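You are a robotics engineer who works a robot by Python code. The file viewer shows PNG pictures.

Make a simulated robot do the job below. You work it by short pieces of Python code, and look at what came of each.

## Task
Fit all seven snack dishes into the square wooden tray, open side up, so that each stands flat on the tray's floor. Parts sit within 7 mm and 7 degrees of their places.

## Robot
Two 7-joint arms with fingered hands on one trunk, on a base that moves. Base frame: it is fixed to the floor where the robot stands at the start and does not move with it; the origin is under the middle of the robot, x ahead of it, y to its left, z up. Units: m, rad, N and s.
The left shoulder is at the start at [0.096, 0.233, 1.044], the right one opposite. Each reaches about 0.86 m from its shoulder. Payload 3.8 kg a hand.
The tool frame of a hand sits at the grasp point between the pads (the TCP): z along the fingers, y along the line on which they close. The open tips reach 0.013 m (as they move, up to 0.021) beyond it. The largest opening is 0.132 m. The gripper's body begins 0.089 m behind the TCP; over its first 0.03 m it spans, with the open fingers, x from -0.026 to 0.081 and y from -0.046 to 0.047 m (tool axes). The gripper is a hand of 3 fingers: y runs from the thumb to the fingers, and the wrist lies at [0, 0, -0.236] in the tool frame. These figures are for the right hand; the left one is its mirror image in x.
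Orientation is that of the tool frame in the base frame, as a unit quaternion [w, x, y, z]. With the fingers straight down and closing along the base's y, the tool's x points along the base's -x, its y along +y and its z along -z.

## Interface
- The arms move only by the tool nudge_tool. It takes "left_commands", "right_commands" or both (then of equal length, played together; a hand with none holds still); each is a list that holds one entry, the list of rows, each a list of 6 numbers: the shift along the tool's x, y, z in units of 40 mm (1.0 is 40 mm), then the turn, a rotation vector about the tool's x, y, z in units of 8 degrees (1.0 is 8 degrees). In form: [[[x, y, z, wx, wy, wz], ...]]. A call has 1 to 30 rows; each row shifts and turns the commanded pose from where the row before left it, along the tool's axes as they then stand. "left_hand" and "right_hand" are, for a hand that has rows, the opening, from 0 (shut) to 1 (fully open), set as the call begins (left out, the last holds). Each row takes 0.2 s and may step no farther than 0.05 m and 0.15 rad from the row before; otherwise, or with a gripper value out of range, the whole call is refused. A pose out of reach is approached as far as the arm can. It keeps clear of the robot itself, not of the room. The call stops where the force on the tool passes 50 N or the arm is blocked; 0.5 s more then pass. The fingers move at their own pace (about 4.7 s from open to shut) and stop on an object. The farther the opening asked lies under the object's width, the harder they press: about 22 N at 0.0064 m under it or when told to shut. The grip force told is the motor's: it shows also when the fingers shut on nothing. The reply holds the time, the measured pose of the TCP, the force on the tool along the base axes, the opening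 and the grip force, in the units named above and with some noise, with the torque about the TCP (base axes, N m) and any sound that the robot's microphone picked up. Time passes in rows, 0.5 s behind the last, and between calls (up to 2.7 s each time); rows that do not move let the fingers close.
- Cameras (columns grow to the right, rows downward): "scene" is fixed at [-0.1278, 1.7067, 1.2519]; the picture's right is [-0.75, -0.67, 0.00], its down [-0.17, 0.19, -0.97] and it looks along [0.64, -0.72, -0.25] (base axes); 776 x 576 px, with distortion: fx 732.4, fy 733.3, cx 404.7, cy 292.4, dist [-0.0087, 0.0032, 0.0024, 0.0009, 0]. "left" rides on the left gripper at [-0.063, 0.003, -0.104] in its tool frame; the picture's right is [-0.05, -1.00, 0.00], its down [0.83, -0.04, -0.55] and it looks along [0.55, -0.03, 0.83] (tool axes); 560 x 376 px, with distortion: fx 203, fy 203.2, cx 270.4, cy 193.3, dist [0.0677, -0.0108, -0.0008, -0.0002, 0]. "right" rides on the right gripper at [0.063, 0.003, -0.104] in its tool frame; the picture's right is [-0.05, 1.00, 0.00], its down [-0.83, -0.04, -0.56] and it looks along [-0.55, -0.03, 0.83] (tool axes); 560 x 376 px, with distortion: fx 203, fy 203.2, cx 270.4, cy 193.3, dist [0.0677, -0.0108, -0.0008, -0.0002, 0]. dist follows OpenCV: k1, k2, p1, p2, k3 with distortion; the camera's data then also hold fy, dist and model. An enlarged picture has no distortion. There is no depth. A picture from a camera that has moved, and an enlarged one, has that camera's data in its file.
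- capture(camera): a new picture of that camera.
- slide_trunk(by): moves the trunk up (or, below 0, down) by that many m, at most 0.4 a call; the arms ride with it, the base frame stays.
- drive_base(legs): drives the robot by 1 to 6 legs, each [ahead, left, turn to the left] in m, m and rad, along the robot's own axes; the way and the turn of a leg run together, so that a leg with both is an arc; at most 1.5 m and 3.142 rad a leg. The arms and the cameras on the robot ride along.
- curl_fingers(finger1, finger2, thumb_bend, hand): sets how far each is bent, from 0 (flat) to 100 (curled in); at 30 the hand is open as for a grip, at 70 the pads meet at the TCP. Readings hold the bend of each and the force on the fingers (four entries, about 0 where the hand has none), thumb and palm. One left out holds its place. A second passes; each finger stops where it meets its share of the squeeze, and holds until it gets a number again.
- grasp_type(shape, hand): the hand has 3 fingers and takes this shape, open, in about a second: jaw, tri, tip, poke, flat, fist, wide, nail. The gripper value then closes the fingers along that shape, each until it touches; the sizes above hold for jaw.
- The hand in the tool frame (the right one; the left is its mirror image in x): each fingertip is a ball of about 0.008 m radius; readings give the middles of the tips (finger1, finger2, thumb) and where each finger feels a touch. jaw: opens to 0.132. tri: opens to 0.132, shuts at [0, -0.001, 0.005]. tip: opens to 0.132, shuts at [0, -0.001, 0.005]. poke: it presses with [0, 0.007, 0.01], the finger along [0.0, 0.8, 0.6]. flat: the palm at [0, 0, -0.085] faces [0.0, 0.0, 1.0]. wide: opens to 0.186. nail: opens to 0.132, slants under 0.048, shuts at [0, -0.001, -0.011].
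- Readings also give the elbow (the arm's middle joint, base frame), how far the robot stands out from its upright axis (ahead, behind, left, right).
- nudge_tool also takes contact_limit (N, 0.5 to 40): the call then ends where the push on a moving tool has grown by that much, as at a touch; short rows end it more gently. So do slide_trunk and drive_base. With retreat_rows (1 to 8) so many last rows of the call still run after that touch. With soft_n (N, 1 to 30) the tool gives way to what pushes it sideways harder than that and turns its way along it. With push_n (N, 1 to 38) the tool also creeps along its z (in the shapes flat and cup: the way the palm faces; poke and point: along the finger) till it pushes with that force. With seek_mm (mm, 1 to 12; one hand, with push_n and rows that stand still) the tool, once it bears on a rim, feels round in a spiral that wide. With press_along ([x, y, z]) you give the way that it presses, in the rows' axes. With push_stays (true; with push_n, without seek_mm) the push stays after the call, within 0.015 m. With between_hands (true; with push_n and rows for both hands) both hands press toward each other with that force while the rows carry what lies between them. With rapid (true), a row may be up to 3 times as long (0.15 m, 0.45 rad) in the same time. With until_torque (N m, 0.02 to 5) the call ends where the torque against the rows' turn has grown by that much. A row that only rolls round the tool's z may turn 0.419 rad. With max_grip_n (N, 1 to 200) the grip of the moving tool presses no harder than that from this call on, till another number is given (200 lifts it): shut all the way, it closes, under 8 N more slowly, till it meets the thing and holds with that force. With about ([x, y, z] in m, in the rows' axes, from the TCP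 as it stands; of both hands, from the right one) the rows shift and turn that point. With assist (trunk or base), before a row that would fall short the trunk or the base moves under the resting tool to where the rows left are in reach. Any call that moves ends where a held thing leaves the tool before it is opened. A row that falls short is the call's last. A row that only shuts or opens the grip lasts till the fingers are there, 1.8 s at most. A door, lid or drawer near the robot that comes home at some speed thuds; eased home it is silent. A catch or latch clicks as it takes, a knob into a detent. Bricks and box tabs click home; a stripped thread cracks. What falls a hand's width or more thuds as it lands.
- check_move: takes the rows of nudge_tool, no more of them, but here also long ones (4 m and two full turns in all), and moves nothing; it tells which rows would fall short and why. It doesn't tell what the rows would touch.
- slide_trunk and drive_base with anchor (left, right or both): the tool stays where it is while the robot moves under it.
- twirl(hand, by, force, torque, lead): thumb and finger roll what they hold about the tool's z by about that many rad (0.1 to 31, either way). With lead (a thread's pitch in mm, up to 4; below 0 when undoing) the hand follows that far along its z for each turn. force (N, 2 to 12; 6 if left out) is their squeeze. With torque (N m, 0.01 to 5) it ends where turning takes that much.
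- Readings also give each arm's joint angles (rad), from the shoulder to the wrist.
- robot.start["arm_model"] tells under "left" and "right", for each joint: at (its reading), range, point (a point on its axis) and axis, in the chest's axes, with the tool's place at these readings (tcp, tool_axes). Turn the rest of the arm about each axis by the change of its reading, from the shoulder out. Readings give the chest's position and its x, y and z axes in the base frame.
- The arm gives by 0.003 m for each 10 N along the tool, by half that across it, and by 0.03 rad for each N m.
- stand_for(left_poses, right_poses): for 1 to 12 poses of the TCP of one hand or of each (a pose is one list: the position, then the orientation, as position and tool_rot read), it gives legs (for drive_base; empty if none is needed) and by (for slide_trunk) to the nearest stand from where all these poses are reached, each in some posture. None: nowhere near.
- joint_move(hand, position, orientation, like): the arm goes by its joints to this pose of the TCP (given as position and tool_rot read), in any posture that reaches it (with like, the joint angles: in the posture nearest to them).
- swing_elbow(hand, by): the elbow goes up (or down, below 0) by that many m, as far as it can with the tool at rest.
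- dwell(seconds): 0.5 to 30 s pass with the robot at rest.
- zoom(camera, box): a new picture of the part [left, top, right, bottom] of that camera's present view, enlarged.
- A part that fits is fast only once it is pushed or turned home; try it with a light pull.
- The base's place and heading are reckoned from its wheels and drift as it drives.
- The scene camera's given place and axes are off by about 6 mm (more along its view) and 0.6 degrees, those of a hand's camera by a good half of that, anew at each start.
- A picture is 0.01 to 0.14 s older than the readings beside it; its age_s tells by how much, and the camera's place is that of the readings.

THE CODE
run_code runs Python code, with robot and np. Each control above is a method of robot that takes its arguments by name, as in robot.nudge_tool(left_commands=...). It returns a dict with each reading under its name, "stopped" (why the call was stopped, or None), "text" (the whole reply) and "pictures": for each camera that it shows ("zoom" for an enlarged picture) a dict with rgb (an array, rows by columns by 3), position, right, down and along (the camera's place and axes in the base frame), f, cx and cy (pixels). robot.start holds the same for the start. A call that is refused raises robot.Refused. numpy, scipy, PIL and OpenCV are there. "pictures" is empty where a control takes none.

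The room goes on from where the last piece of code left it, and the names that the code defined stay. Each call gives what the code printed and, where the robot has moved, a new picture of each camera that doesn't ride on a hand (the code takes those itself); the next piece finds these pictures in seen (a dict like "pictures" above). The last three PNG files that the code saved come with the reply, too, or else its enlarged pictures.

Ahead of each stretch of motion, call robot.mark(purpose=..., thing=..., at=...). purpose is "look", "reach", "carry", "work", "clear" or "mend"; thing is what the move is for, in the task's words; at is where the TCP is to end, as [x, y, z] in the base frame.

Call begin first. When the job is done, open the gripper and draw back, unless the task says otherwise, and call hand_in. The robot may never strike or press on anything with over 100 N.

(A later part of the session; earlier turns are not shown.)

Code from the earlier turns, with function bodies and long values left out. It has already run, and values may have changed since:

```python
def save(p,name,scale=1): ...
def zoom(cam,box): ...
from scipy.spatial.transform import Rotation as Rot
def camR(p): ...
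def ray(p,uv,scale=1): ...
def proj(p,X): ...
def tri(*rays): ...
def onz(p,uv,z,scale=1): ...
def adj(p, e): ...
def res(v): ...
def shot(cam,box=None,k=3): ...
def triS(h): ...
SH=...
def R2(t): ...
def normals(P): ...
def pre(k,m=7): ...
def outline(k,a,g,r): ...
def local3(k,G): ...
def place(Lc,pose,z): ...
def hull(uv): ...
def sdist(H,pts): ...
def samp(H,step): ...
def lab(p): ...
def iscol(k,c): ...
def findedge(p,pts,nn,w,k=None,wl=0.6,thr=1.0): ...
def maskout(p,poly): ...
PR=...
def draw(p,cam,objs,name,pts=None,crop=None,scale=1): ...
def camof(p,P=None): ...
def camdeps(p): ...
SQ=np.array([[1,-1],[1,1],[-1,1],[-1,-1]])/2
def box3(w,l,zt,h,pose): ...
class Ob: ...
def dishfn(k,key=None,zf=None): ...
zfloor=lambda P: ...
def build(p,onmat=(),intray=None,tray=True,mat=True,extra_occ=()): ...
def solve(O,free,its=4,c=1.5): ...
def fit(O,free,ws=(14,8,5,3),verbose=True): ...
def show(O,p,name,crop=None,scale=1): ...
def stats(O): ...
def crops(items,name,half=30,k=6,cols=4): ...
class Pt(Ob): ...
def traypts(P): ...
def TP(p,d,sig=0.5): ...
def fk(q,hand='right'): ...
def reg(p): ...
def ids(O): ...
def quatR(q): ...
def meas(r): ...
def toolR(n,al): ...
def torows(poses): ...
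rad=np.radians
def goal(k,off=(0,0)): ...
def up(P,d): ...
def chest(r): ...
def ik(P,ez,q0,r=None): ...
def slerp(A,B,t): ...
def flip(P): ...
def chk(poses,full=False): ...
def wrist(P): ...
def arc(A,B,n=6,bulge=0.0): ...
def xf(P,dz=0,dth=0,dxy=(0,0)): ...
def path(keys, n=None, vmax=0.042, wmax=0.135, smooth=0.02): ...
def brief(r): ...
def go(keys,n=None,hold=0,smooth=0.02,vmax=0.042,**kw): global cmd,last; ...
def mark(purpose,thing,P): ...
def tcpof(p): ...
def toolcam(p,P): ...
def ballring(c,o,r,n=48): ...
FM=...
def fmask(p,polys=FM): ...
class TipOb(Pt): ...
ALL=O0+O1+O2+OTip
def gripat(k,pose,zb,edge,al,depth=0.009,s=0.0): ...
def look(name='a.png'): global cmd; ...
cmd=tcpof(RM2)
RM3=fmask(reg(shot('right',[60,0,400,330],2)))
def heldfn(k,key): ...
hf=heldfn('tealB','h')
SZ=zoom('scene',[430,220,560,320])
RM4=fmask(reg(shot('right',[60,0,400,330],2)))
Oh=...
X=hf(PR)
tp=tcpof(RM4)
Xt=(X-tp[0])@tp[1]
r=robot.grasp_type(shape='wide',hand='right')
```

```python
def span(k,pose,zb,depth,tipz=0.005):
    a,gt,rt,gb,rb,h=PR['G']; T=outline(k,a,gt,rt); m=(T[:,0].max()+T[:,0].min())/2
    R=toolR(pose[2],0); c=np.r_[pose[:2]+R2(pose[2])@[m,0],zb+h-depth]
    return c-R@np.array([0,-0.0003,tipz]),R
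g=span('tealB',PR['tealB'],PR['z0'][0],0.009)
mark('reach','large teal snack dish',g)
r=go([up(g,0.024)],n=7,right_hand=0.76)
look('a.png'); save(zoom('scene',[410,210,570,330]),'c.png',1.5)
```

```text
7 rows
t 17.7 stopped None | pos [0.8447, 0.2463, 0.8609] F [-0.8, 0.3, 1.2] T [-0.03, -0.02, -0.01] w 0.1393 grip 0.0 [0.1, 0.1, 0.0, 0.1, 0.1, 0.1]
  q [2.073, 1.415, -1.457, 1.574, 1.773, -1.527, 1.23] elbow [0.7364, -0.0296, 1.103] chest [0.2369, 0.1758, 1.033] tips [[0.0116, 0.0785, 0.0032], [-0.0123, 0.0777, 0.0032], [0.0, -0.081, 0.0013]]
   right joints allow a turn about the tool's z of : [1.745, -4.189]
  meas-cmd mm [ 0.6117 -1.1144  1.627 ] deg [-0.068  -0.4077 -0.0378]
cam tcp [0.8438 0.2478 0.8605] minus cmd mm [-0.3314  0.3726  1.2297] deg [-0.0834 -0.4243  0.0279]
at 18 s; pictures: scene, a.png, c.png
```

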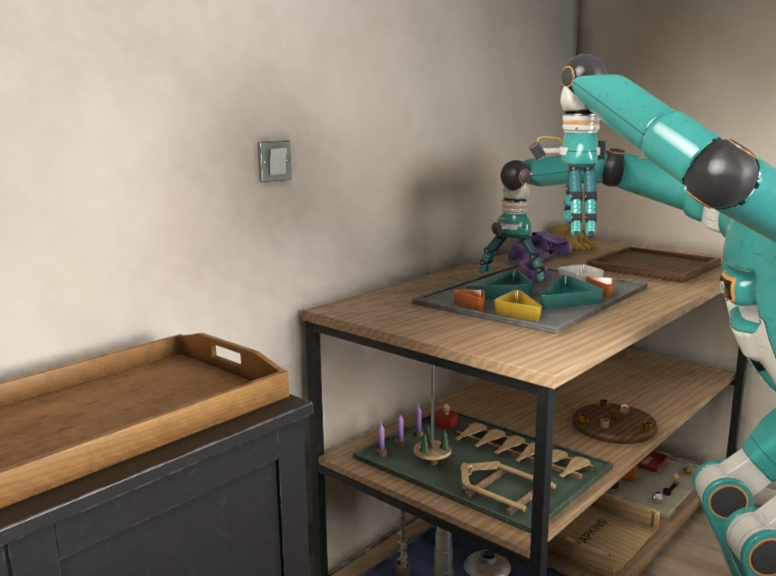

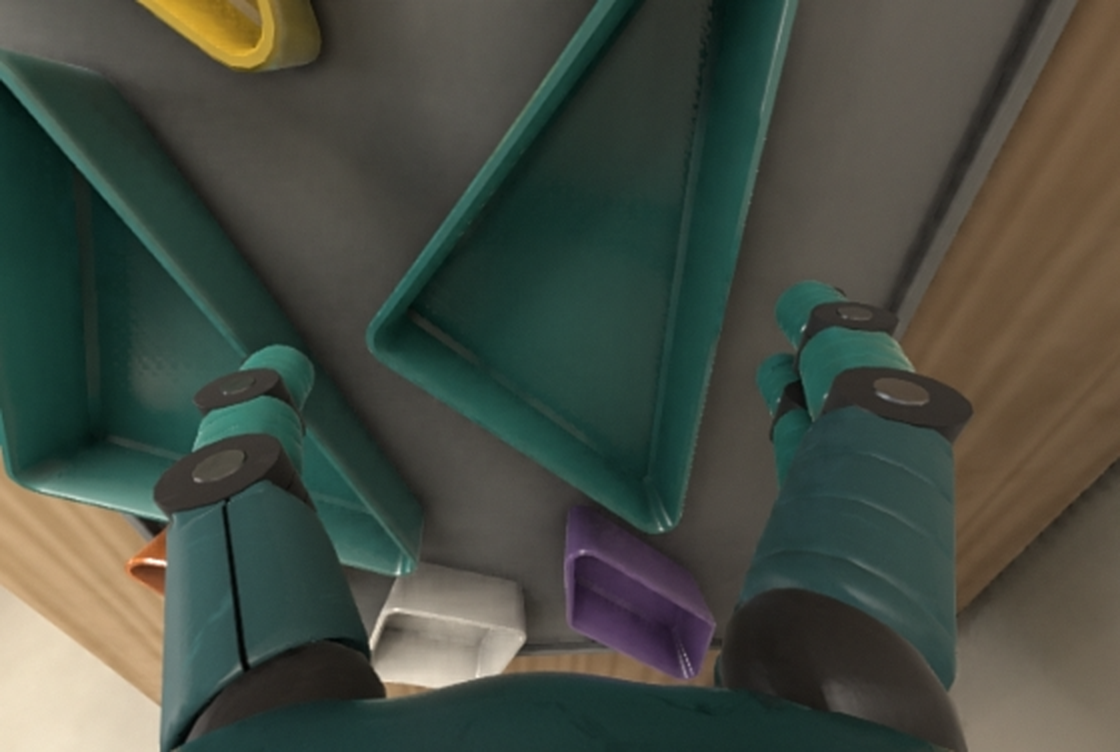

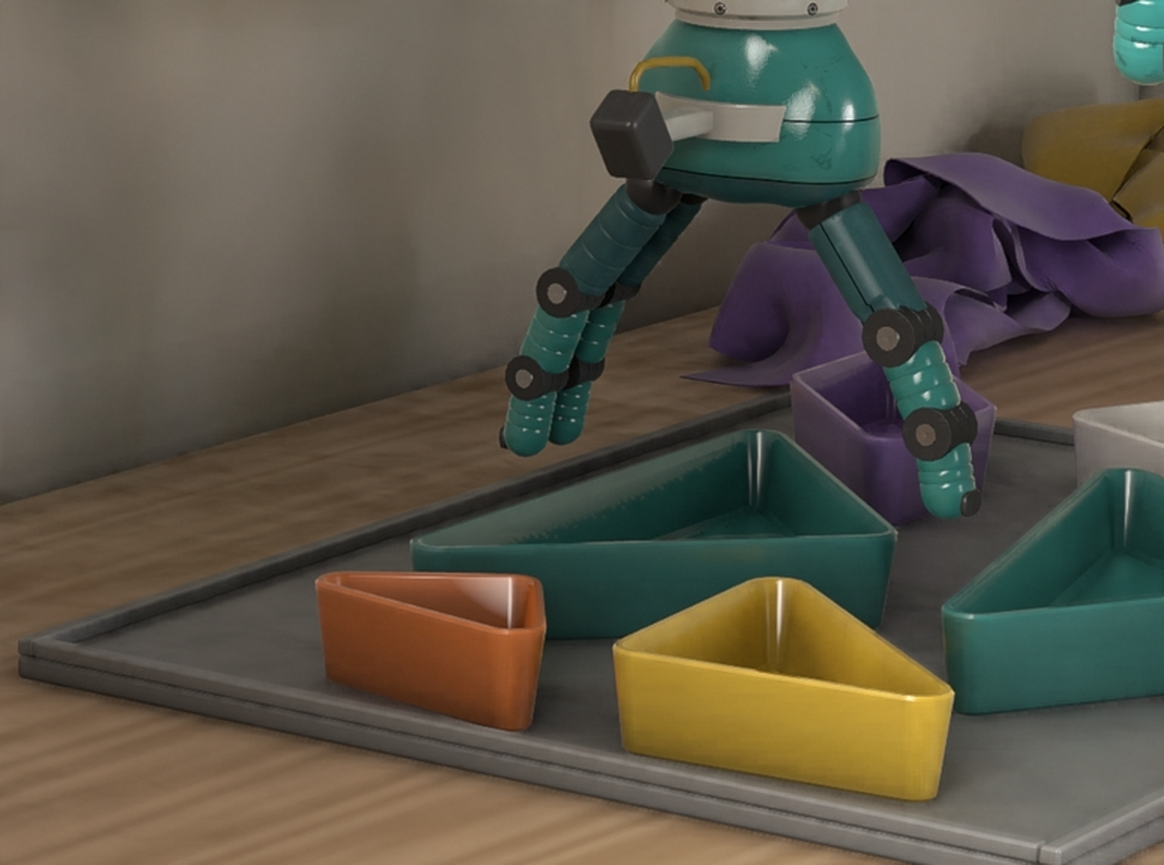

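```python
FMW=[[(150,752),(160,520),(148,480),(190,440),(190,385),(240,360),(275,335),(320,350),(365,380),(325,430),(345,500),(400,660),(400,752)],
     [(730,300),(800,268),(860,290),(905,315),(925,365),(985,400),(975,752),(700,752),(740,520),(715,380)],FM[2]]
RM5=fmask(reg(shot('right',None,2)),FMW)
PR['tealB2']=PR['tealB'].copy()
def build(p,onmat=(),intray=None,tray=False,extra_occ=()):
    intray=intray or {}
    if not isinstance(onmat,dict): onmat={k:k for k in onmat}
    it=[(k,dishfn(k,key),['G','z0',key]) for k,key in onmat.items()]+[(k,dishfn(k,key,zfloor),['G','T',key]) for k,key in intray.items()]
    cam=camof(p); O=[]; allf=[f for _,f,_ in it]+list(extra_occ)
    def infront(fa,fb):
        A=fa(PR);B=fb(PR);Ha=hull(A[:,:2]*1000)/1000;Hb=hull(B[:,:2]*1000)/1000;c=cam['position'][:2]
        n=np.r_[normals(Ha),-normals(Hb)]; ma=(Ha@n.T).max(0); gap=(Hb@n.T).min(0)-ma; i=gap.argmax()
        return c@n[i]<ma[i]+gap[i]/2
    for k,f,d in it:
        O.append(Ob(p,f,d,k,name=k,occ=[g for k2,g,_ in it if k2!=k and (infront(g,f) or k2[:4]==k[:4])]+list(extra_occ)))
    if tray:
        c=R2(-PR['tray'][2])@(cam['position'][:2]-PR['tray'][:2])
        for i in range(4):
            n=normals(SQ)[i]; j=(i+1)%4
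            L=[('in',8)]
            if c@n<PR['T'][0]/2-0.03: L+=[('out',0),('floor',12)]
            for nm,b in L: O.append(Ob(p,lambda P,ii=[b+i,b+j]:traypts(P)[ii],['T','tray'],line=6,name=nm+str(i),occ=allf,sig=1.5))
    return O
O5=build(RM5,{**{k:k for k in SH},'tealB':'tealB2'})
fit(O5,['tealB2',RM5['id']],ws=(10,5),verbose=False)
ALL=ALL+O5; KEYS=list(SH)+['tealB2']
def refit(ws=(4,3),show_=()):
    sd=fit(ALL,['G','z0','Escene','Eright','tray','T','B']+KEYS+ids(ALL),ws=ws,verbose=False)
    for k in ['G','z0','Eright','tray','T']+list(show_): print(k,PR[k],'+-',sd[k])
refit(show_=['tealB','tealB2',RM5['id']]); stats(O5); show(O5,RM5,'a.png')
g=span('tealB',PR['tealB2'],PR['z0'][0],0.010,tipz=0.0077)
if np.linalg.norm(g[0][:2]-cmd[0][:2])<0.005:
    mark('reach','large teal snack dish',g)
    r=go([g],n=4); look('b.png')
    if r['stopped'] is None and np.linalg.norm(r['right_wrist_force'])<4:
        r=robot.nudge_tool(right_commands=[[[0.0]*6]*2],right_hand=0.0); last=r; brief(r)
    look('b.png'); save(zoom('scene',[410,210,570,330]),'c.png',1.5)
```

```text
G [0.0647 0.0011 0.0108 0.0049 0.0071 0.0322] +- [0.0003 0.0002 0.0002 0.0002 0.0002 0.0002]
z0 [0.8092] +- [0.001]
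Eright [-0.0006  0.0028 -0.0037  0.0009  0.006   0.0086] +- [0.0005 0.0007 0.0011 0.0009 0.0014 0.0019]
tray [ 0.728  -0.307   0.0297] +- [0.0013 0.0012 0.0029]
T [0.2573 0.2825 0.8239 0.0125 0.0207] +- [0.0011 0.0008 0.0011 0.0008 0.0005]
tealB [0.8635 0.2483 0.0641] +- [0.0005 0.0006 0.0029]
tealB2 [0.8625 0.248  0.0582] +- [0.0005 0.0006 0.0028]
p6 [-0.001   0.0002 -0.0002  0.0002 -0.0006 -0.0008] +- [0.0004 0.0004 0.0004 0.0009 0.0008 0.0008]
[('p6', 'tealA', 111, 0.1, 0.2), ('p6', 'tealB', 200, 0.0, 0.1), ('p6', 'yellow', 18, -0.4, 0.4), ('p6', 'orangeA', 2, 0.4, 0.4), ('p6', 'white', 16, 0.1, 0.3), ('p6', 'purple', 65, -0.1, 0.1)]
4 rows
t 19.0 stopped None | pos [0.8427, 0.2477, 0.839] F [-0.4, 0.0, -0.6] T [0.01, 0.02, 0.0] w 0.1392 grip 0.1 [0.1, 0.0, 0.0, 0.0, 0.1, 0.0]
  q [2.03, 1.412, -1.461, 1.583, 1.763, -1.48, 1.241] elbow [0.7352, -0.0312, 1.0969] chest [0.2369, 0.1758, 1.033] tips [[0.0118, 0.0789, 0.0022], [-0.0123, 0.0777, 0.0032], [0.0, -0.081, 0.0013]]
   right joints allow a turn about the tool's z of : [1.745, -4.189]
  meas-cmd mm [-1.0071  0.8303 -0.1125] deg [ 0.1621  0.0047 -0.0109]
cam tcp [0.8427 0.2469 0.8388] minus cmd mm [-0.9764  0.0124 -0.3247] deg [ 0.1929  0.044  -0.0542]
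t 20.7 stopped None | pos [0.8431, 0.2476, 0.8389] F [0.5, 0.2, -0.5] T [-0.04, 0.11, 0.01] w 0.1218 grip 22.3 [11.0, 10.2, 0.0, 0.1, 20.7, 0.0]
  q [2.028, 1.412, -1.459, 1.581, 1.765, -1.48, 1.237] elbow [0.7352, -0.0312, 1.0969] chest [0.2369, 0.1758, 1.033] tips [[0.0117, 0.0677, 0.0059], [-0.012, 0.0682, 0.0056], [-0.001, -0.0661, 0.0044]]
   left_mean force : [0.09, 0.02, -0.22]
   right_mean force : [0.1, 0.1, 0.04]
   right_touch : [[0.0122, 0.0634, -0.0033], [-0.0119, 0.0627, -0.0034], [0.0003, -0.0597, -0.0021]]
   right joints allow a turn about the tool's z of : [1.745, -4.189]
cam tcp [0.8431 0.2468 0.8386] minus cmd mm [ 0.3214 -0.1252 -0.1457] deg [0.0411 0.1009 0.0046]
at 21 s; pictures: scene, a.png, b.png, c.png
```

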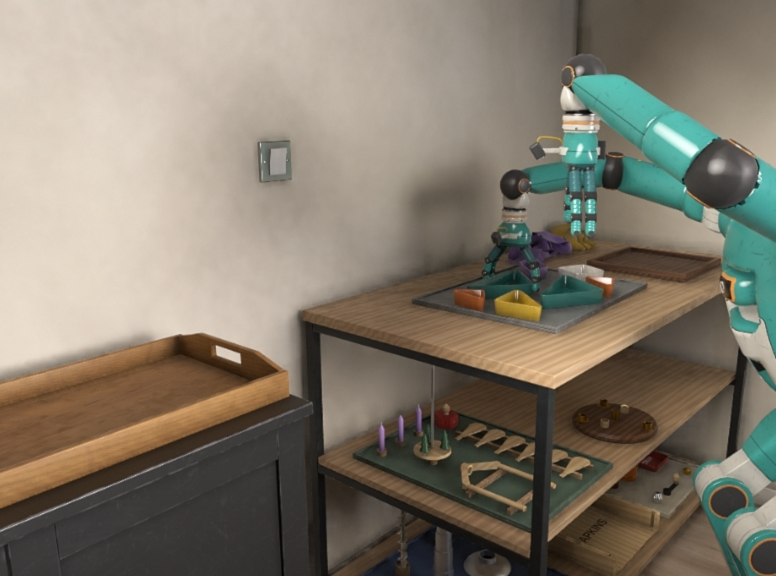

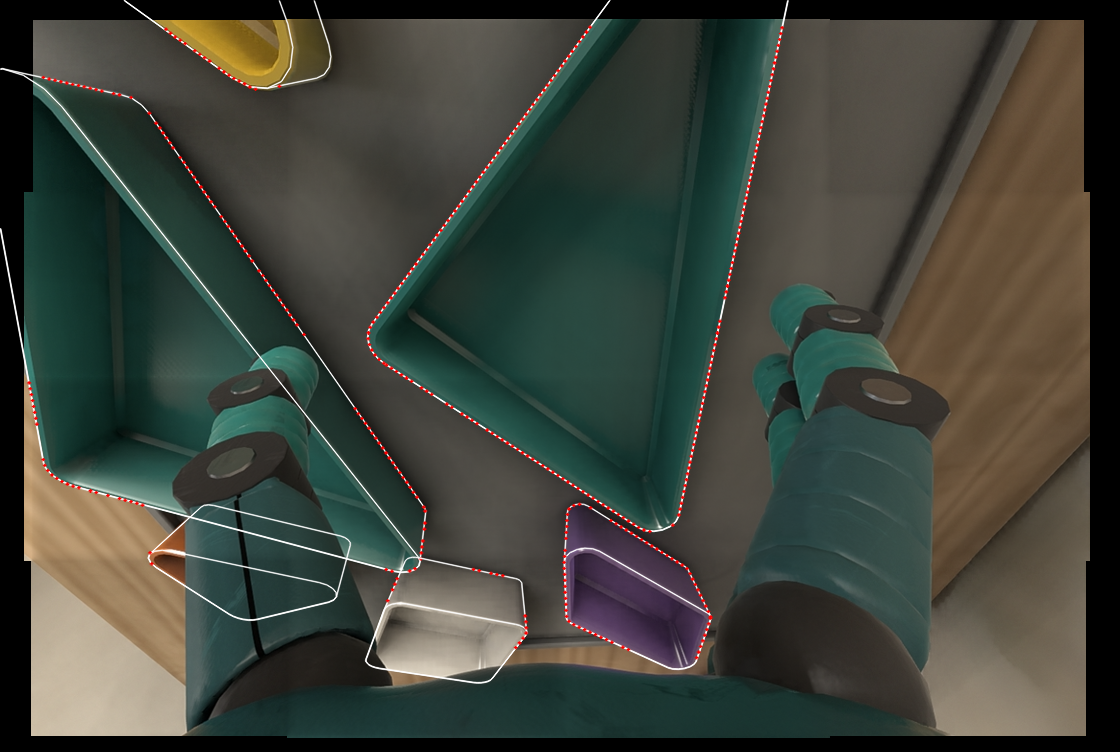

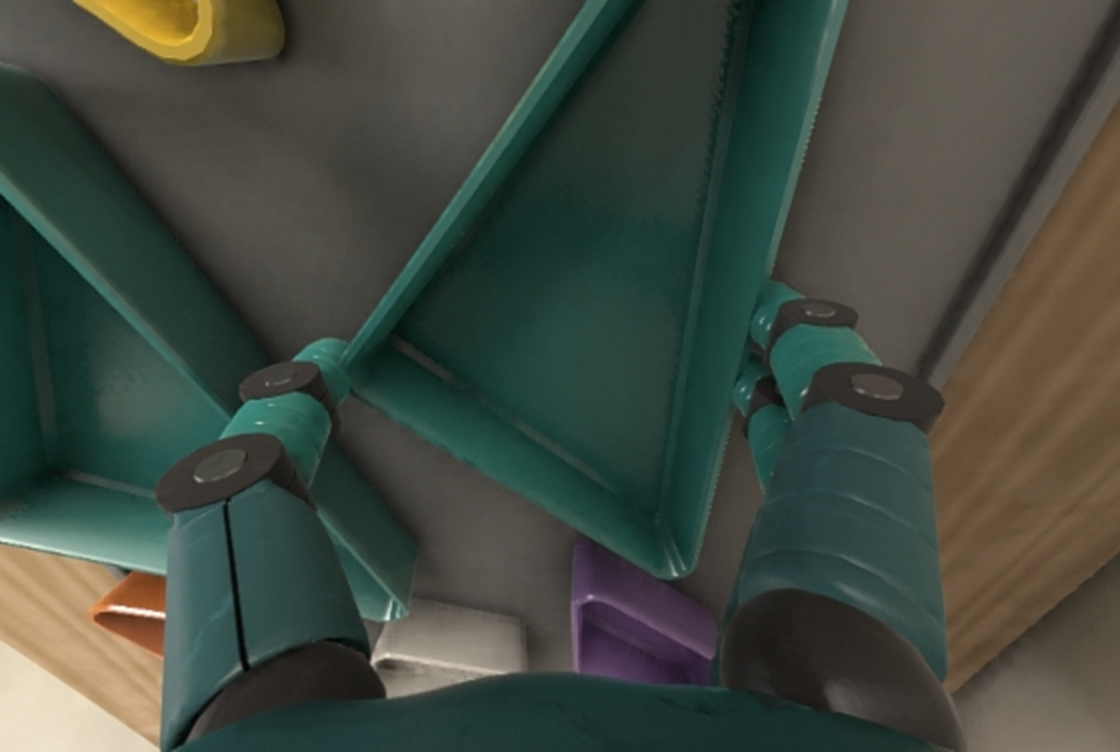

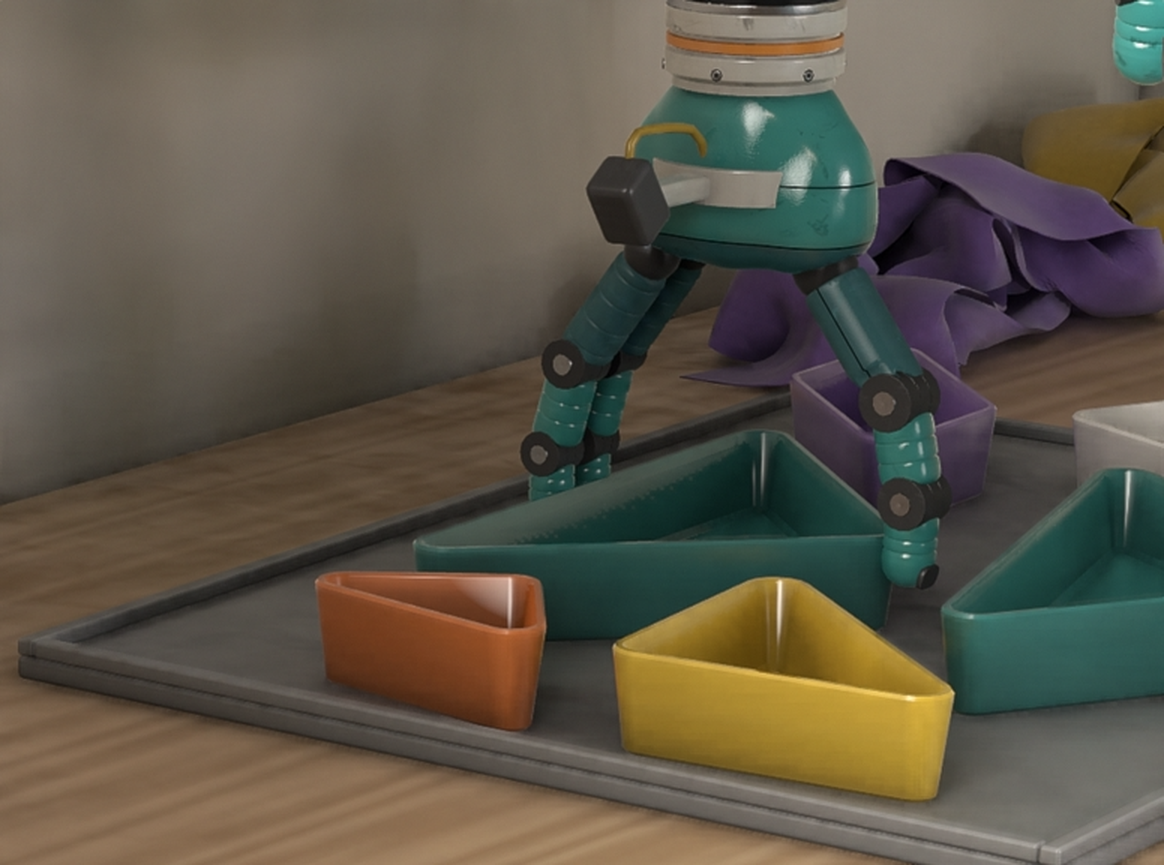

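```python
def held(k,guess,mask,box=None,occ=(),nm='a.png',pic=None,ws=(14,8,5,3)):
    p=pic or fmask(reg(shot('right',box,2)),mask); key='h'+p['id']; PR[key]=np.array(guess,float)
    o=Ob(p,heldfn(k,key),[key,'G'],k,name='held',occ=occ); sd=fit([o],[key],ws=ws,verbose=False)
    h=PR[key]; print('held',k,'xy',h[:2],'yaw',np.degrees(h[2]).round(2),'z',h[3].round(4),'tilt',np.degrees(h[4:]).round(2),'sd',sd[key],'rim above tcp mm',round((h[3]+PR['G'][5]-tcpof(p)[0][2])*1000,1)); stats([o])
    if nm: show([o],p,nm)
    return p,o,key
def T4(P): M=np.eye(4);M[:3,:3]=P[1];M[:3,3]=P[0];return M
def H4(h): return T4((np.array([h[0],h[1],h[3]]),Rot.from_rotvec([h[4],h[5],0]).as_matrix()@Rot.from_rotvec([0,0,h[2]]).as_matrix()))
def unH(M):
    z=M[:3,2]; v=np.cross([0,0,1],z); v=v*np.arcsin(min(1,np.linalg.norm(v)))/max(1e-9,np.linalg.norm(v)); Rz=Rot.from_rotvec(-v).as_matrix()@M[:3,:3]
    return np.array([M[0,3],M[1,3],np.arctan2(Rz[1,0],Rz[0,0]),M[2,3],v[0],v[1]])
def tcpfor(pose,z): M=H4(np.r_[pose,z,0,0])@np.linalg.inv(INH); return M[:3,3],M[:3,:3]
INH=np.linalg.inv(T4(cmd))@H4(np.r_[PR['tealB2'],PR['z0'][0],0,0])
pl=tcpfor(goal('tealB'),zfloor(PR))
mark('carry','large teal snack dish',pl)
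r=go([up(cmd,0.018)],n=3); look()
p,o,key=held('tealB',unH(T4(cmd)@INH),FMW,[150,0,430,330])
A=up(cmd,0.04);B=up(pl,0.055)
for b in (0,0.03,0.06): print(chk([cmd,A]+arc(A,B,6,b)+[pl]))
```

```text
3 rows
t 21.7 stopped None | pos [0.8432, 0.2468, 0.8565] F [-0.5, 0.9, -2.0] T [-0.01, 0.04, -0.01] w 0.1213 grip 21.5 [11.3, 10.7, 0.0, 0.0, 22.0, 0.0]
  q [2.053, 1.421, -1.442, 1.578, 1.777, -1.522, 1.236] elbow [0.7357, -0.0332, 1.1026] chest [0.2372, 0.1759, 1.033] tips [[0.0117, 0.0677, 0.0059], [-0.012, 0.0682, 0.0056], [0.0003, -0.0651, 0.0046]]
   right_touch : [[0.0122, 0.0628, -0.0021], [-0.0119, 0.0634, -0.0031], [0.0001, -0.0601, -0.0023]]
   right joints allow a turn about the tool's z of : [1.745, -4.189]
  meas-cmd mm [ 0.1479  0.0431 -0.1421] deg [-0.0765  0.0218  0.039 ]
cam tcp [0.844  0.2458 0.8566] minus cmd mm [ 0.9021 -0.9718 -0.0174] deg [ 0.0156  0.0844 -0.0406]
held tealB xy [0.8633 0.2462] yaw 3.22 z 0.8273 tilt [ 0.03 -0.09] sd [0.0001 0.0002 0.002  0.0001 0.005  0.0087] rim above tcp mm 2.9
[('p7', 'held', 188, -0.0, 0.1)]
every row is in reach
every row is in reach
every row is in reach
at 22 s; pictures: scene, a.png
```

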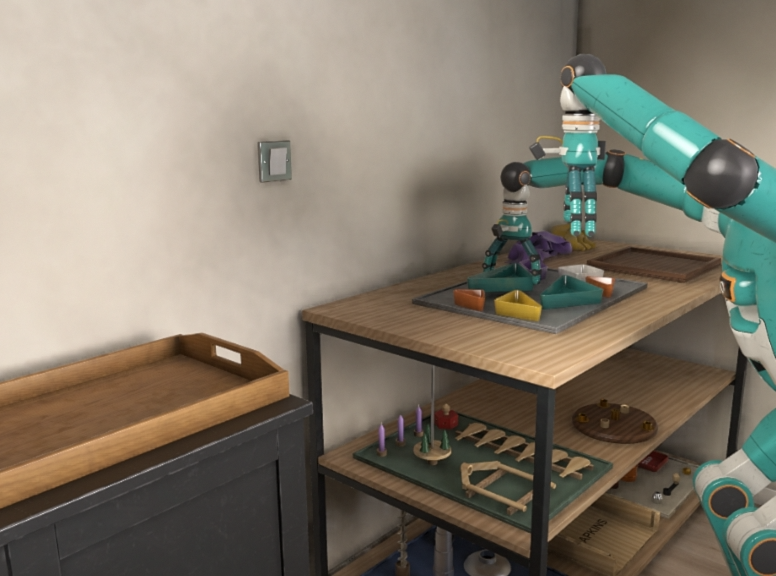

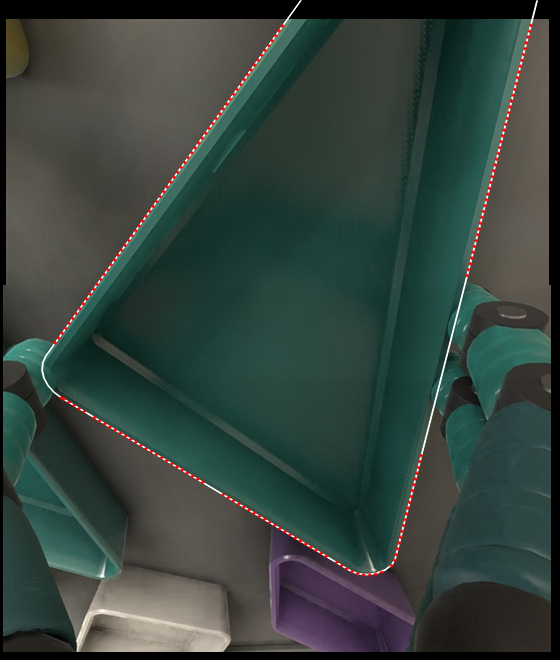

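```python
INH=np.linalg.inv(T4(tcpof(p)))@H4(PR[key])
pl=tcpfor(goal('tealB',(0.001,0)),zfloor(PR))
A=up(cmd,0.042);B=up(pl,0.058)
gA=span('tealA',PR['tealA'],PR['z0'][0],0.008);pA=span('tealA',goal('tealA'),zfloor(PR),0.008)
keys=[A]+arc(A,B,6,0)[:-1]+[up(pl,0.035)]
print(chk([cmd]+keys+[pl,up(pl,.04)]+arc(up(pl,.04),up(gA,.04),4)+[gA,up(gA,.06)]+arc(up(gA,.06),up(pA,.06),6)+[pA]))
print([k[0].round(3) for k in keys])
r=go(keys,n=18,smooth=0.012); look('a.png')
save(zoom('scene',[570,190,740,320]),'c.png',1.5)
```

```text
right hand would fall short: row 21 (row 21: joint 2 at its end (1 is at the shoulder); short by 0.101 m and 0.262 rad; another posture of the arm reaches the last pose; 
[array([0.844, 0.246, 0.899]), array([0.883, 0.158, 0.899]), array([0.903, 0.064, 0.899]), array([ 0.905, -0.033,  0.899]), array([ 0.887, -0.129,  0.899]), array([ 0.851, -0.221,  0.899]), array([ 0.796, -0.304,  0.876])]
19 rows
t 26.0 stopped None | pos [0.7941, -0.3047, 0.8764] F [0.8, -0.3, -2.5] T [0.01, 0.07, 0.01] w 0.1213 grip 22.6 [11.2, 10.6, 0.0, 0.1, 21.7, 0.0]
  q [1.993, 2.527, -1.733, 1.45, 1.862, -1.515, -0.024] elbow [0.501, -0.2781, 1.1189] chest [0.2371, 0.1757, 1.0333] tips [[0.0117, 0.0677, 0.0059], [-0.012, 0.0682, 0.0056], [0.0003, -0.0651, 0.0046]]
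   right_touch : [[0.0123, 0.063, -0.003], [-0.012, 0.0628, -0.0028], [0.0002, -0.0606, -0.0019]]
   right joints allow a turn about the tool's z of : [3.142, -2.967]
  meas-cmd mm [-1.8128 -0.4624  0.577 ] deg [-0.2326  0.1731  0.2243]
cam tcp [ 0.7951 -0.3026  0.8765] minus cmd mm [-0.8468  1.6075  0.6289] deg [-0.2616  0.1604  0.1197]
at 26 s; pictures: scene, a.png, c.png
```

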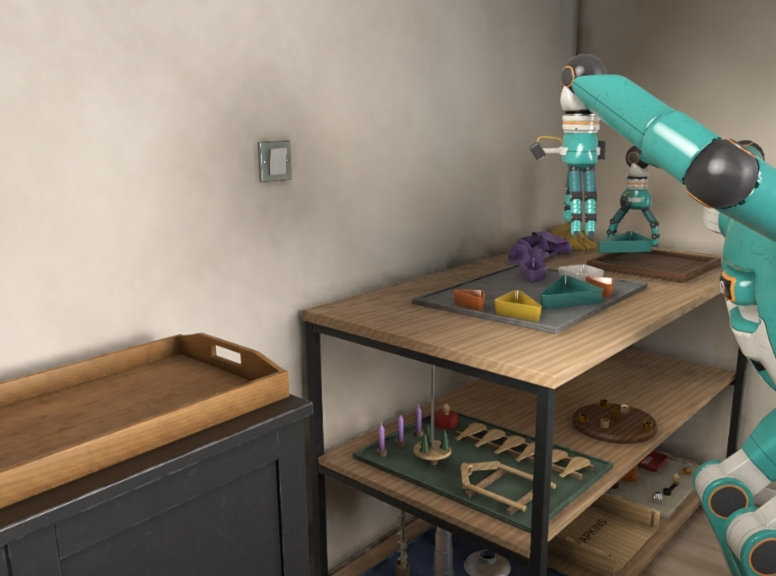

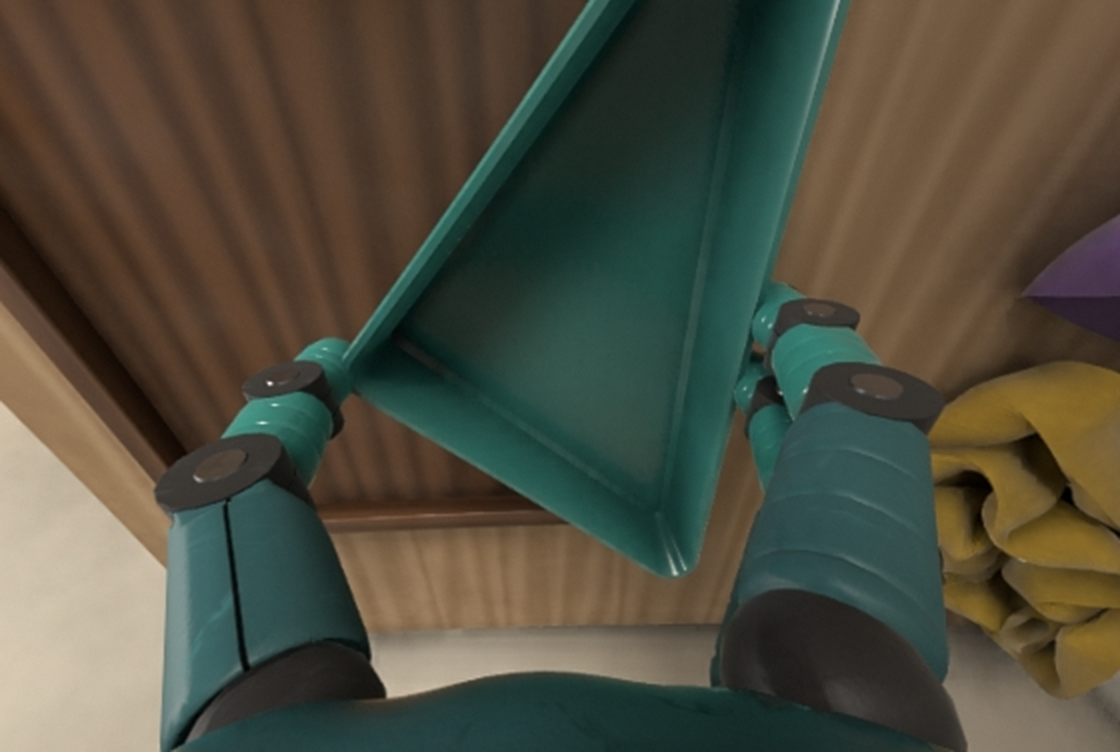

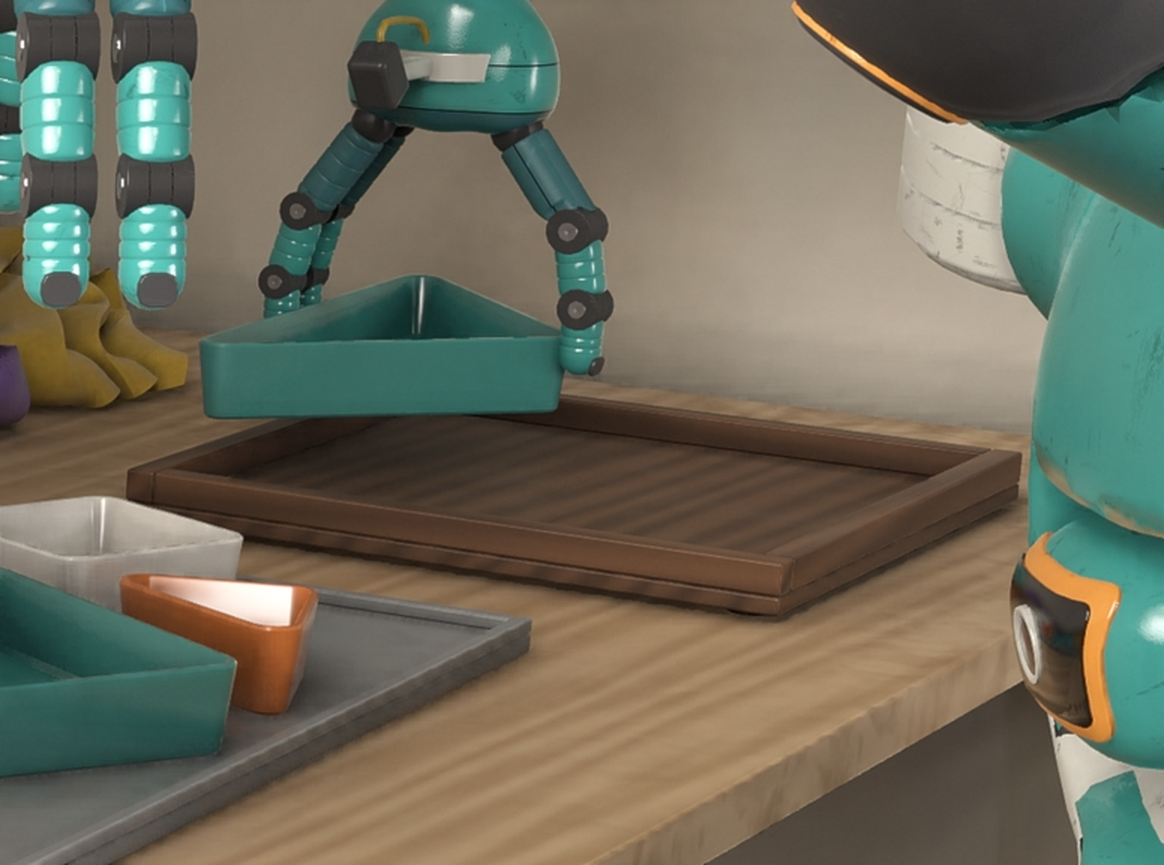

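```python
p,o,key=held('tealB',unH(T4(cmd)@INH),FMW,None,nm=None)
SM=shot('scene',[580,215,730,290],5); SM['old']=True
def scenefingers(SM,r=None):
    r=r or last; cam=camof(SM); tp=cmd
    for t in r['right_fingertips']:
        t=np.array(t); P=[]
        for c,rr in ((t,0.011),(t+[0,np.sign(t[1])*(0.022 if abs(t[1])<0.05 else 0.004),-0.018],0.015),(t+[0,0,-0.06],0.018),(t+[0,np.sign(t[1])*0.02,-0.06],0.018)):
            P.append(ballring(tp[0]+tp[1]@c,cam['position'],rr))
        maskout(SM,hull(proj(cam,np.vstack(P))))
    maskout(SM,(np.array([(560,100),(600,100),(600,240),(560,240)])-[404.7,292.4])/732.4*SM['f']+[SM['cx'],SM['cy']])
scenefingers(SM)
hf=heldfn('tealB',key)
os_=Ob(SM,hf,[key,'G'],'tealB',name='held')
Ot=build(p,tray=True,extra_occ=[hf])
show([o]+Ot,p,'c.png')
ALL=ALL+[o,os_]; KEYS.append(key)
refit(ws=(8,4,3),show_=[key,p['id']])
for x in Ot: x.measure(4)
stats([o,os_]+Ot); show([o]+Ot,p,'a.png'); show([os_],SM,'b.png',scale=1.6)
```

```text
held tealB xy [ 0.8143 -0.3028] yaw 1.83 z 0.847 tilt [-0.17  0.2 ] sd [0.0001 0.0002 0.002  0.0001 0.0049 0.009 ] rim above tcp mm 2.8
[('p8', 'held', 185, 0.0, 0.0)]
G [0.0648 0.0011 0.0108 0.005  0.007  0.0323] +- [0.0002 0.0002 0.0002 0.0002 0.0002 0.0002]
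z0 [0.8092] +- [0.001]
Eright [-0.0004  0.0025 -0.0037  0.0003  0.0057  0.0089] +- [0.0004 0.0006 0.001  0.0009 0.0012 0.0014]
tray [ 0.7272 -0.3072  0.0286] +- [0.0009 0.0012 0.0023]
T [0.2573 0.2828 0.8243 0.0123 0.0207] +- [0.0011 0.0008 0.001  0.0008 0.0005]
hp8 [ 0.8146 -0.3025  0.0317  0.8458 -0.0035  0.0005] +- [0.0006 0.0008 0.0024 0.001  0.0023 0.0043]
p8 [ 0.0001 -0.0006  0.0006  0.0003  0.0001 -0.    ] +- [0.0005 0.0004 0.0004 0.001  0.001  0.001 ]
[('p8', 'held', 184, 0.0, 0.1), ('scene', 'held', 78, 0.0, 0.2), ('p8', 'in2', 38, 1.0, 1.0), ('p8', 'out2', 36, 0.6, 0.6), ('p8', 'in3', 29, 2.0, 2.0), ('p8', 'out3', 28, 1.1, 1.1), ('p8', 'floor3', 21, 1.1, 1.1)]
at 26 s; pictures: c.png, a.png, b.png
```

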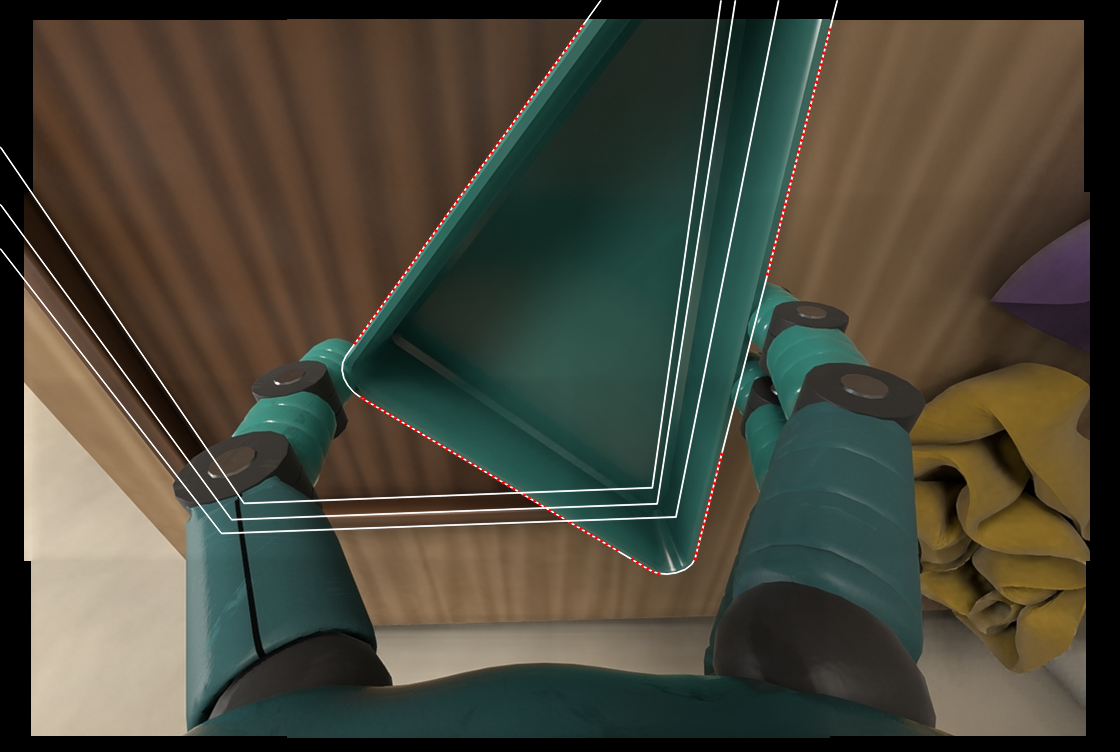

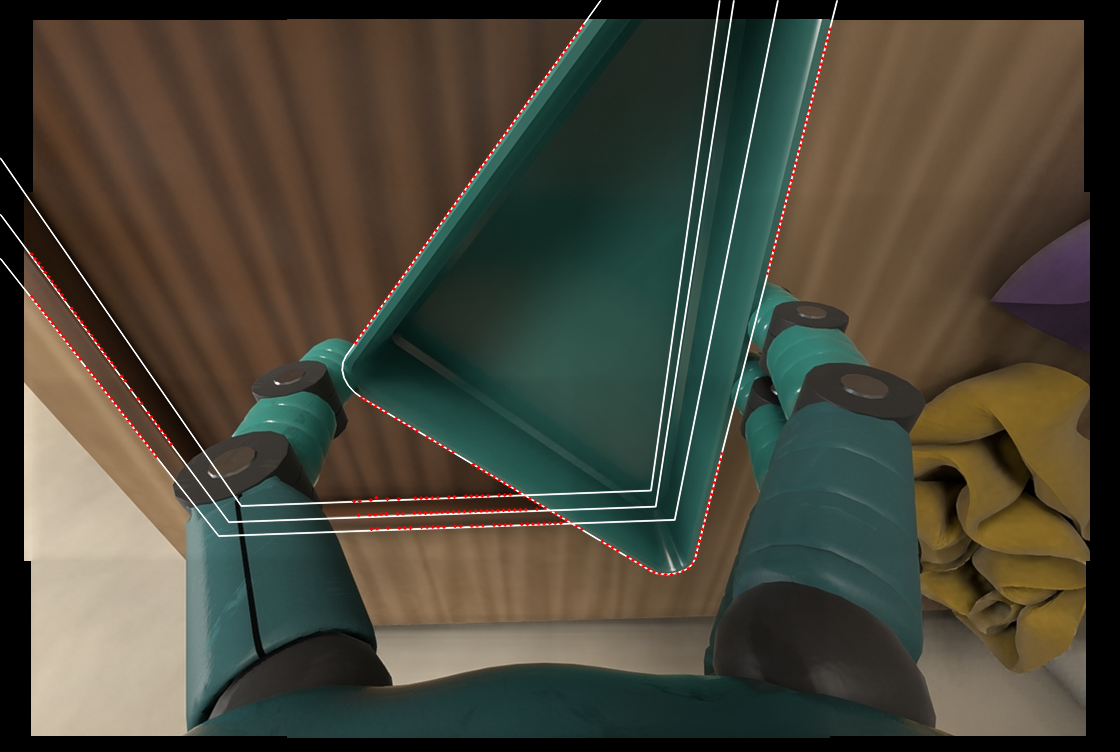

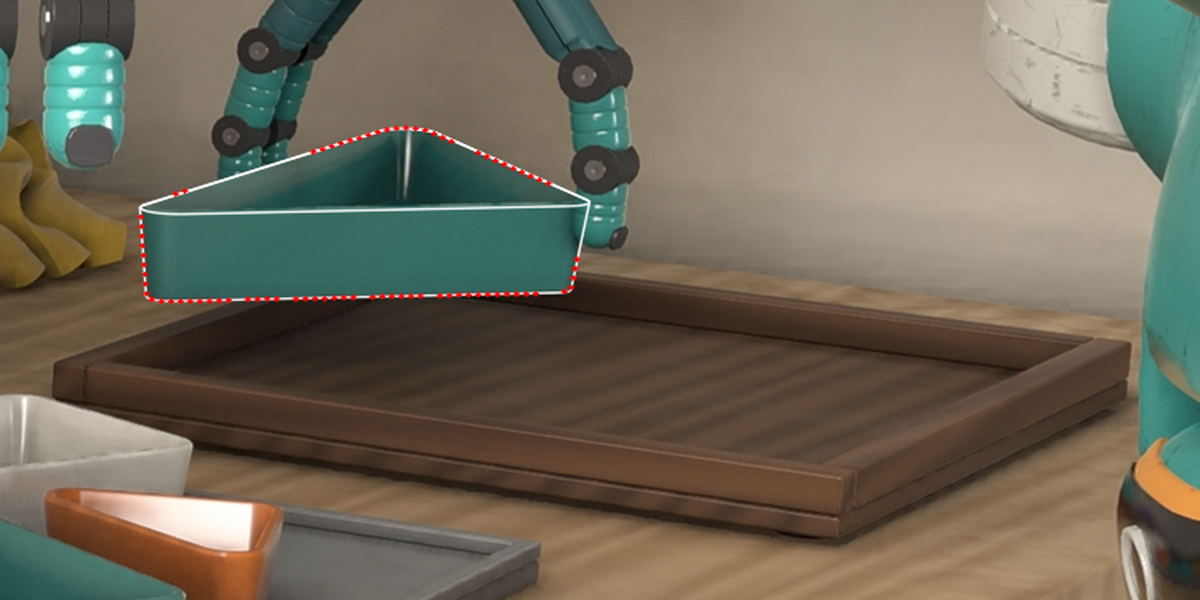

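```python
ALL=ALL+Ot
refit(ws=(4,3),show_=[key,p['id']]); stats(Ot)
def ring(k,pose,z):
    a,gt,rt,gb,rb,h=PR['G']; t=z/h; return outline(k,a,gb+(gt-gb)*t,rb+(rt-rb)*t)@R2(pose[2]).T+pose[:2]
def pgap(A,B):
    n=np.r_[normals(A),-normals(B)]; return ((B@n.T).min(0)-(A@n.T).max(0)).max()
def gaps(poses):
    out={}; ks=list(poses)
    for i,k in enumerate(ks):
        X=(ring(k,poses[k],PR['T'][3])-PR['tray'][:2])@R2(PR['tray'][2])
        for nm,v in (('far',X[:,0].max()),('near',-X[:,0].min()),('left',X[:,1].max()),('right',-X[:,1].min())): out[k,nm]=PR['T'][0]/2-v
        for k2 in ks[i+1:]: out[k,k2]=pgap(ring(k,poses[k],PR['G'][5]),ring(k2,poses[k2],PR['G'][5]))
    return out
from scipy.optimize import minimize
def plan(fixed):
    fr=[k for k in SH if k not in fixed]
    def poses(v): return {**fixed,**{k:goal(k,v[2*i:2*i+2]/1000) for i,k in enumerate(fr)}}
    def cost(v): return sum(np.exp(-(g*1000+(1.6 if kk[1] not in SH else 0))) for kk,g in gaps(poses(v)).items() if kk[0] in fr or kk[1] in fr)+0.001*(v@v)
    s=minimize(cost,np.zeros(2*len(fr)),method='BFGS',options=dict(maxiter=60,eps=1e-3)); P=poses(s.x)
    print('offsets',{k:s.x[2*i:2*i+2].round(1).tolist() for i,k in enumerate(fr)}); print('gaps',{'/'.join(k):round(float(g)*1000,1) for k,g in gaps(P).items() if g<0.008})
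    return P
GO=plan({})
INH=np.linalg.inv(T4(cmd))@H4(PR[key])
pl=tcpfor(GO['tealB'],zfloor(PR)); print(pl[0]-cmd[0])
mark('carry','large teal snack dish',pl)
r=go([up(pl,0.02),up(pl,-0.002)],n=7,hold=2,smooth=0.003,contact_limit=6)
look('a.png'); save(zoom('scene',[575,215,705,310]),'c.png',1.5)
```

```text
G [0.0648 0.0012 0.0107 0.005  0.007  0.0323] +- [0.0002 0.0002 0.0002 0.0002 0.0002 0.0002]
z0 [0.8092] +- [0.001]
Eright [-0.0004  0.0026 -0.0036  0.0004  0.0055  0.0091] +- [0.0004 0.0006 0.0009 0.0009 0.0011 0.0012]
tray [ 0.727  -0.3066  0.0284] +- [0.0006 0.0007 0.0021]
T [0.2563 0.2824 0.8242 0.0119 0.0205] +- [0.0006 0.0006 0.001  0.0005 0.0005]
hp8 [ 0.8145 -0.3027  0.0314  0.8458 -0.0039  0.001 ] +- [0.0006 0.0007 0.0023 0.001  0.0025 0.0047]
p8 [ 0.0001 -0.0005  0.0006  0.0002 -0.     -0.0002] +- [0.0005 0.0004 0.0004 0.0009 0.001  0.001 ]
[('p8', 'in2', 38, -0.1, 0.2), ('p8', 'out2', 36, 0.0, 0.1), ('p8', 'floor2', 1, 1.2, 1.2), ('p8', 'in3', 33, 0.4, 0.4), ('p8', 'out3', 32, -0.1, 0.2), ('p8', 'floor3', 23, -0.1, 0.1)]
offsets {'tealA': [1.0, -1.3], 'tealB': [1.3, -0.9], 'yellow': [-0.6, 0.6], 'orangeA': [1.3, 0.7], 'orangeB': [-0.0, -0.8], 'white': [0.5, 0.0], 'purple': [-0.7, -1.2]}
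gaps {'tealA/right': 0.9, 'tealA/tealB': 2.8, 'tealA/orangeB': 3.3, 'tealA/purple': 3.6, 'tealB/far': 0.9, 'tealB/orangeA': 3.4, 'tealB/white': 3.5, 'yellow/near': 1.6, 'yellow/left': 1.6, 'yellow/white': 3.5, 'yellow/purple': 3.5, 'orangeA/left': 1.4, 'orangeA/white': 3.3, 'orangeB/white': 3.3, 'orangeB/purple': 3.0, 'white/left': 7.1, 'purple/near': 1.4}
[ 0.0001 -0.0023 -0.0335]
9 rows
t 28.3 stopped stopped in row 7 (right hand): the force on the tool changed by as much as was asked; the commanded pose now lies on the row's line, as far along as the tool got | pos [0.7967, -0.304, 0.8478] F [-2.3, 0.9, 1.1] T [-0.06, -0.09, 0.02] w 0.1214 grip 21.8 [10.7, 9.7, 0.1, 0.0, 23.0, 0.1]
  q [2.016, 2.522, -1.826, 1.463, 1.862, -1.429, -0.026] elbow [0.5019, -0.2806, 1.117] chest [0.2366, 0.176, 1.0333] tips [[0.0117, 0.0677, 0.0059], [-0.012, 0.0682, 0.0056], [0.0002, -0.0657, 0.0051]]
   right_touch : [[0.0122, 0.0619, -0.0037], [-0.0125, 0.0619, -0.0044], [-0.0005, -0.0601, -0.0023]]
   right joints allow a turn about the tool's z of : [3.142, -2.967]
   stopped in row 7 (right hand) : the force on the tool changed by as much as was asked; the commanded pose now lies on the row's line, as far along as the tool got
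  meas-cmd mm [1.4928 0.9646 6.8285] deg [-0.0252 -0.4136  0.2749]
cam tcp [ 0.7966 -0.3042  0.8464] minus cmd mm [1.4359 0.7181 5.396 ] deg [-0.0659 -0.3834  0.3326]
at 28 s; pictures: scene, a.png, c.png
```

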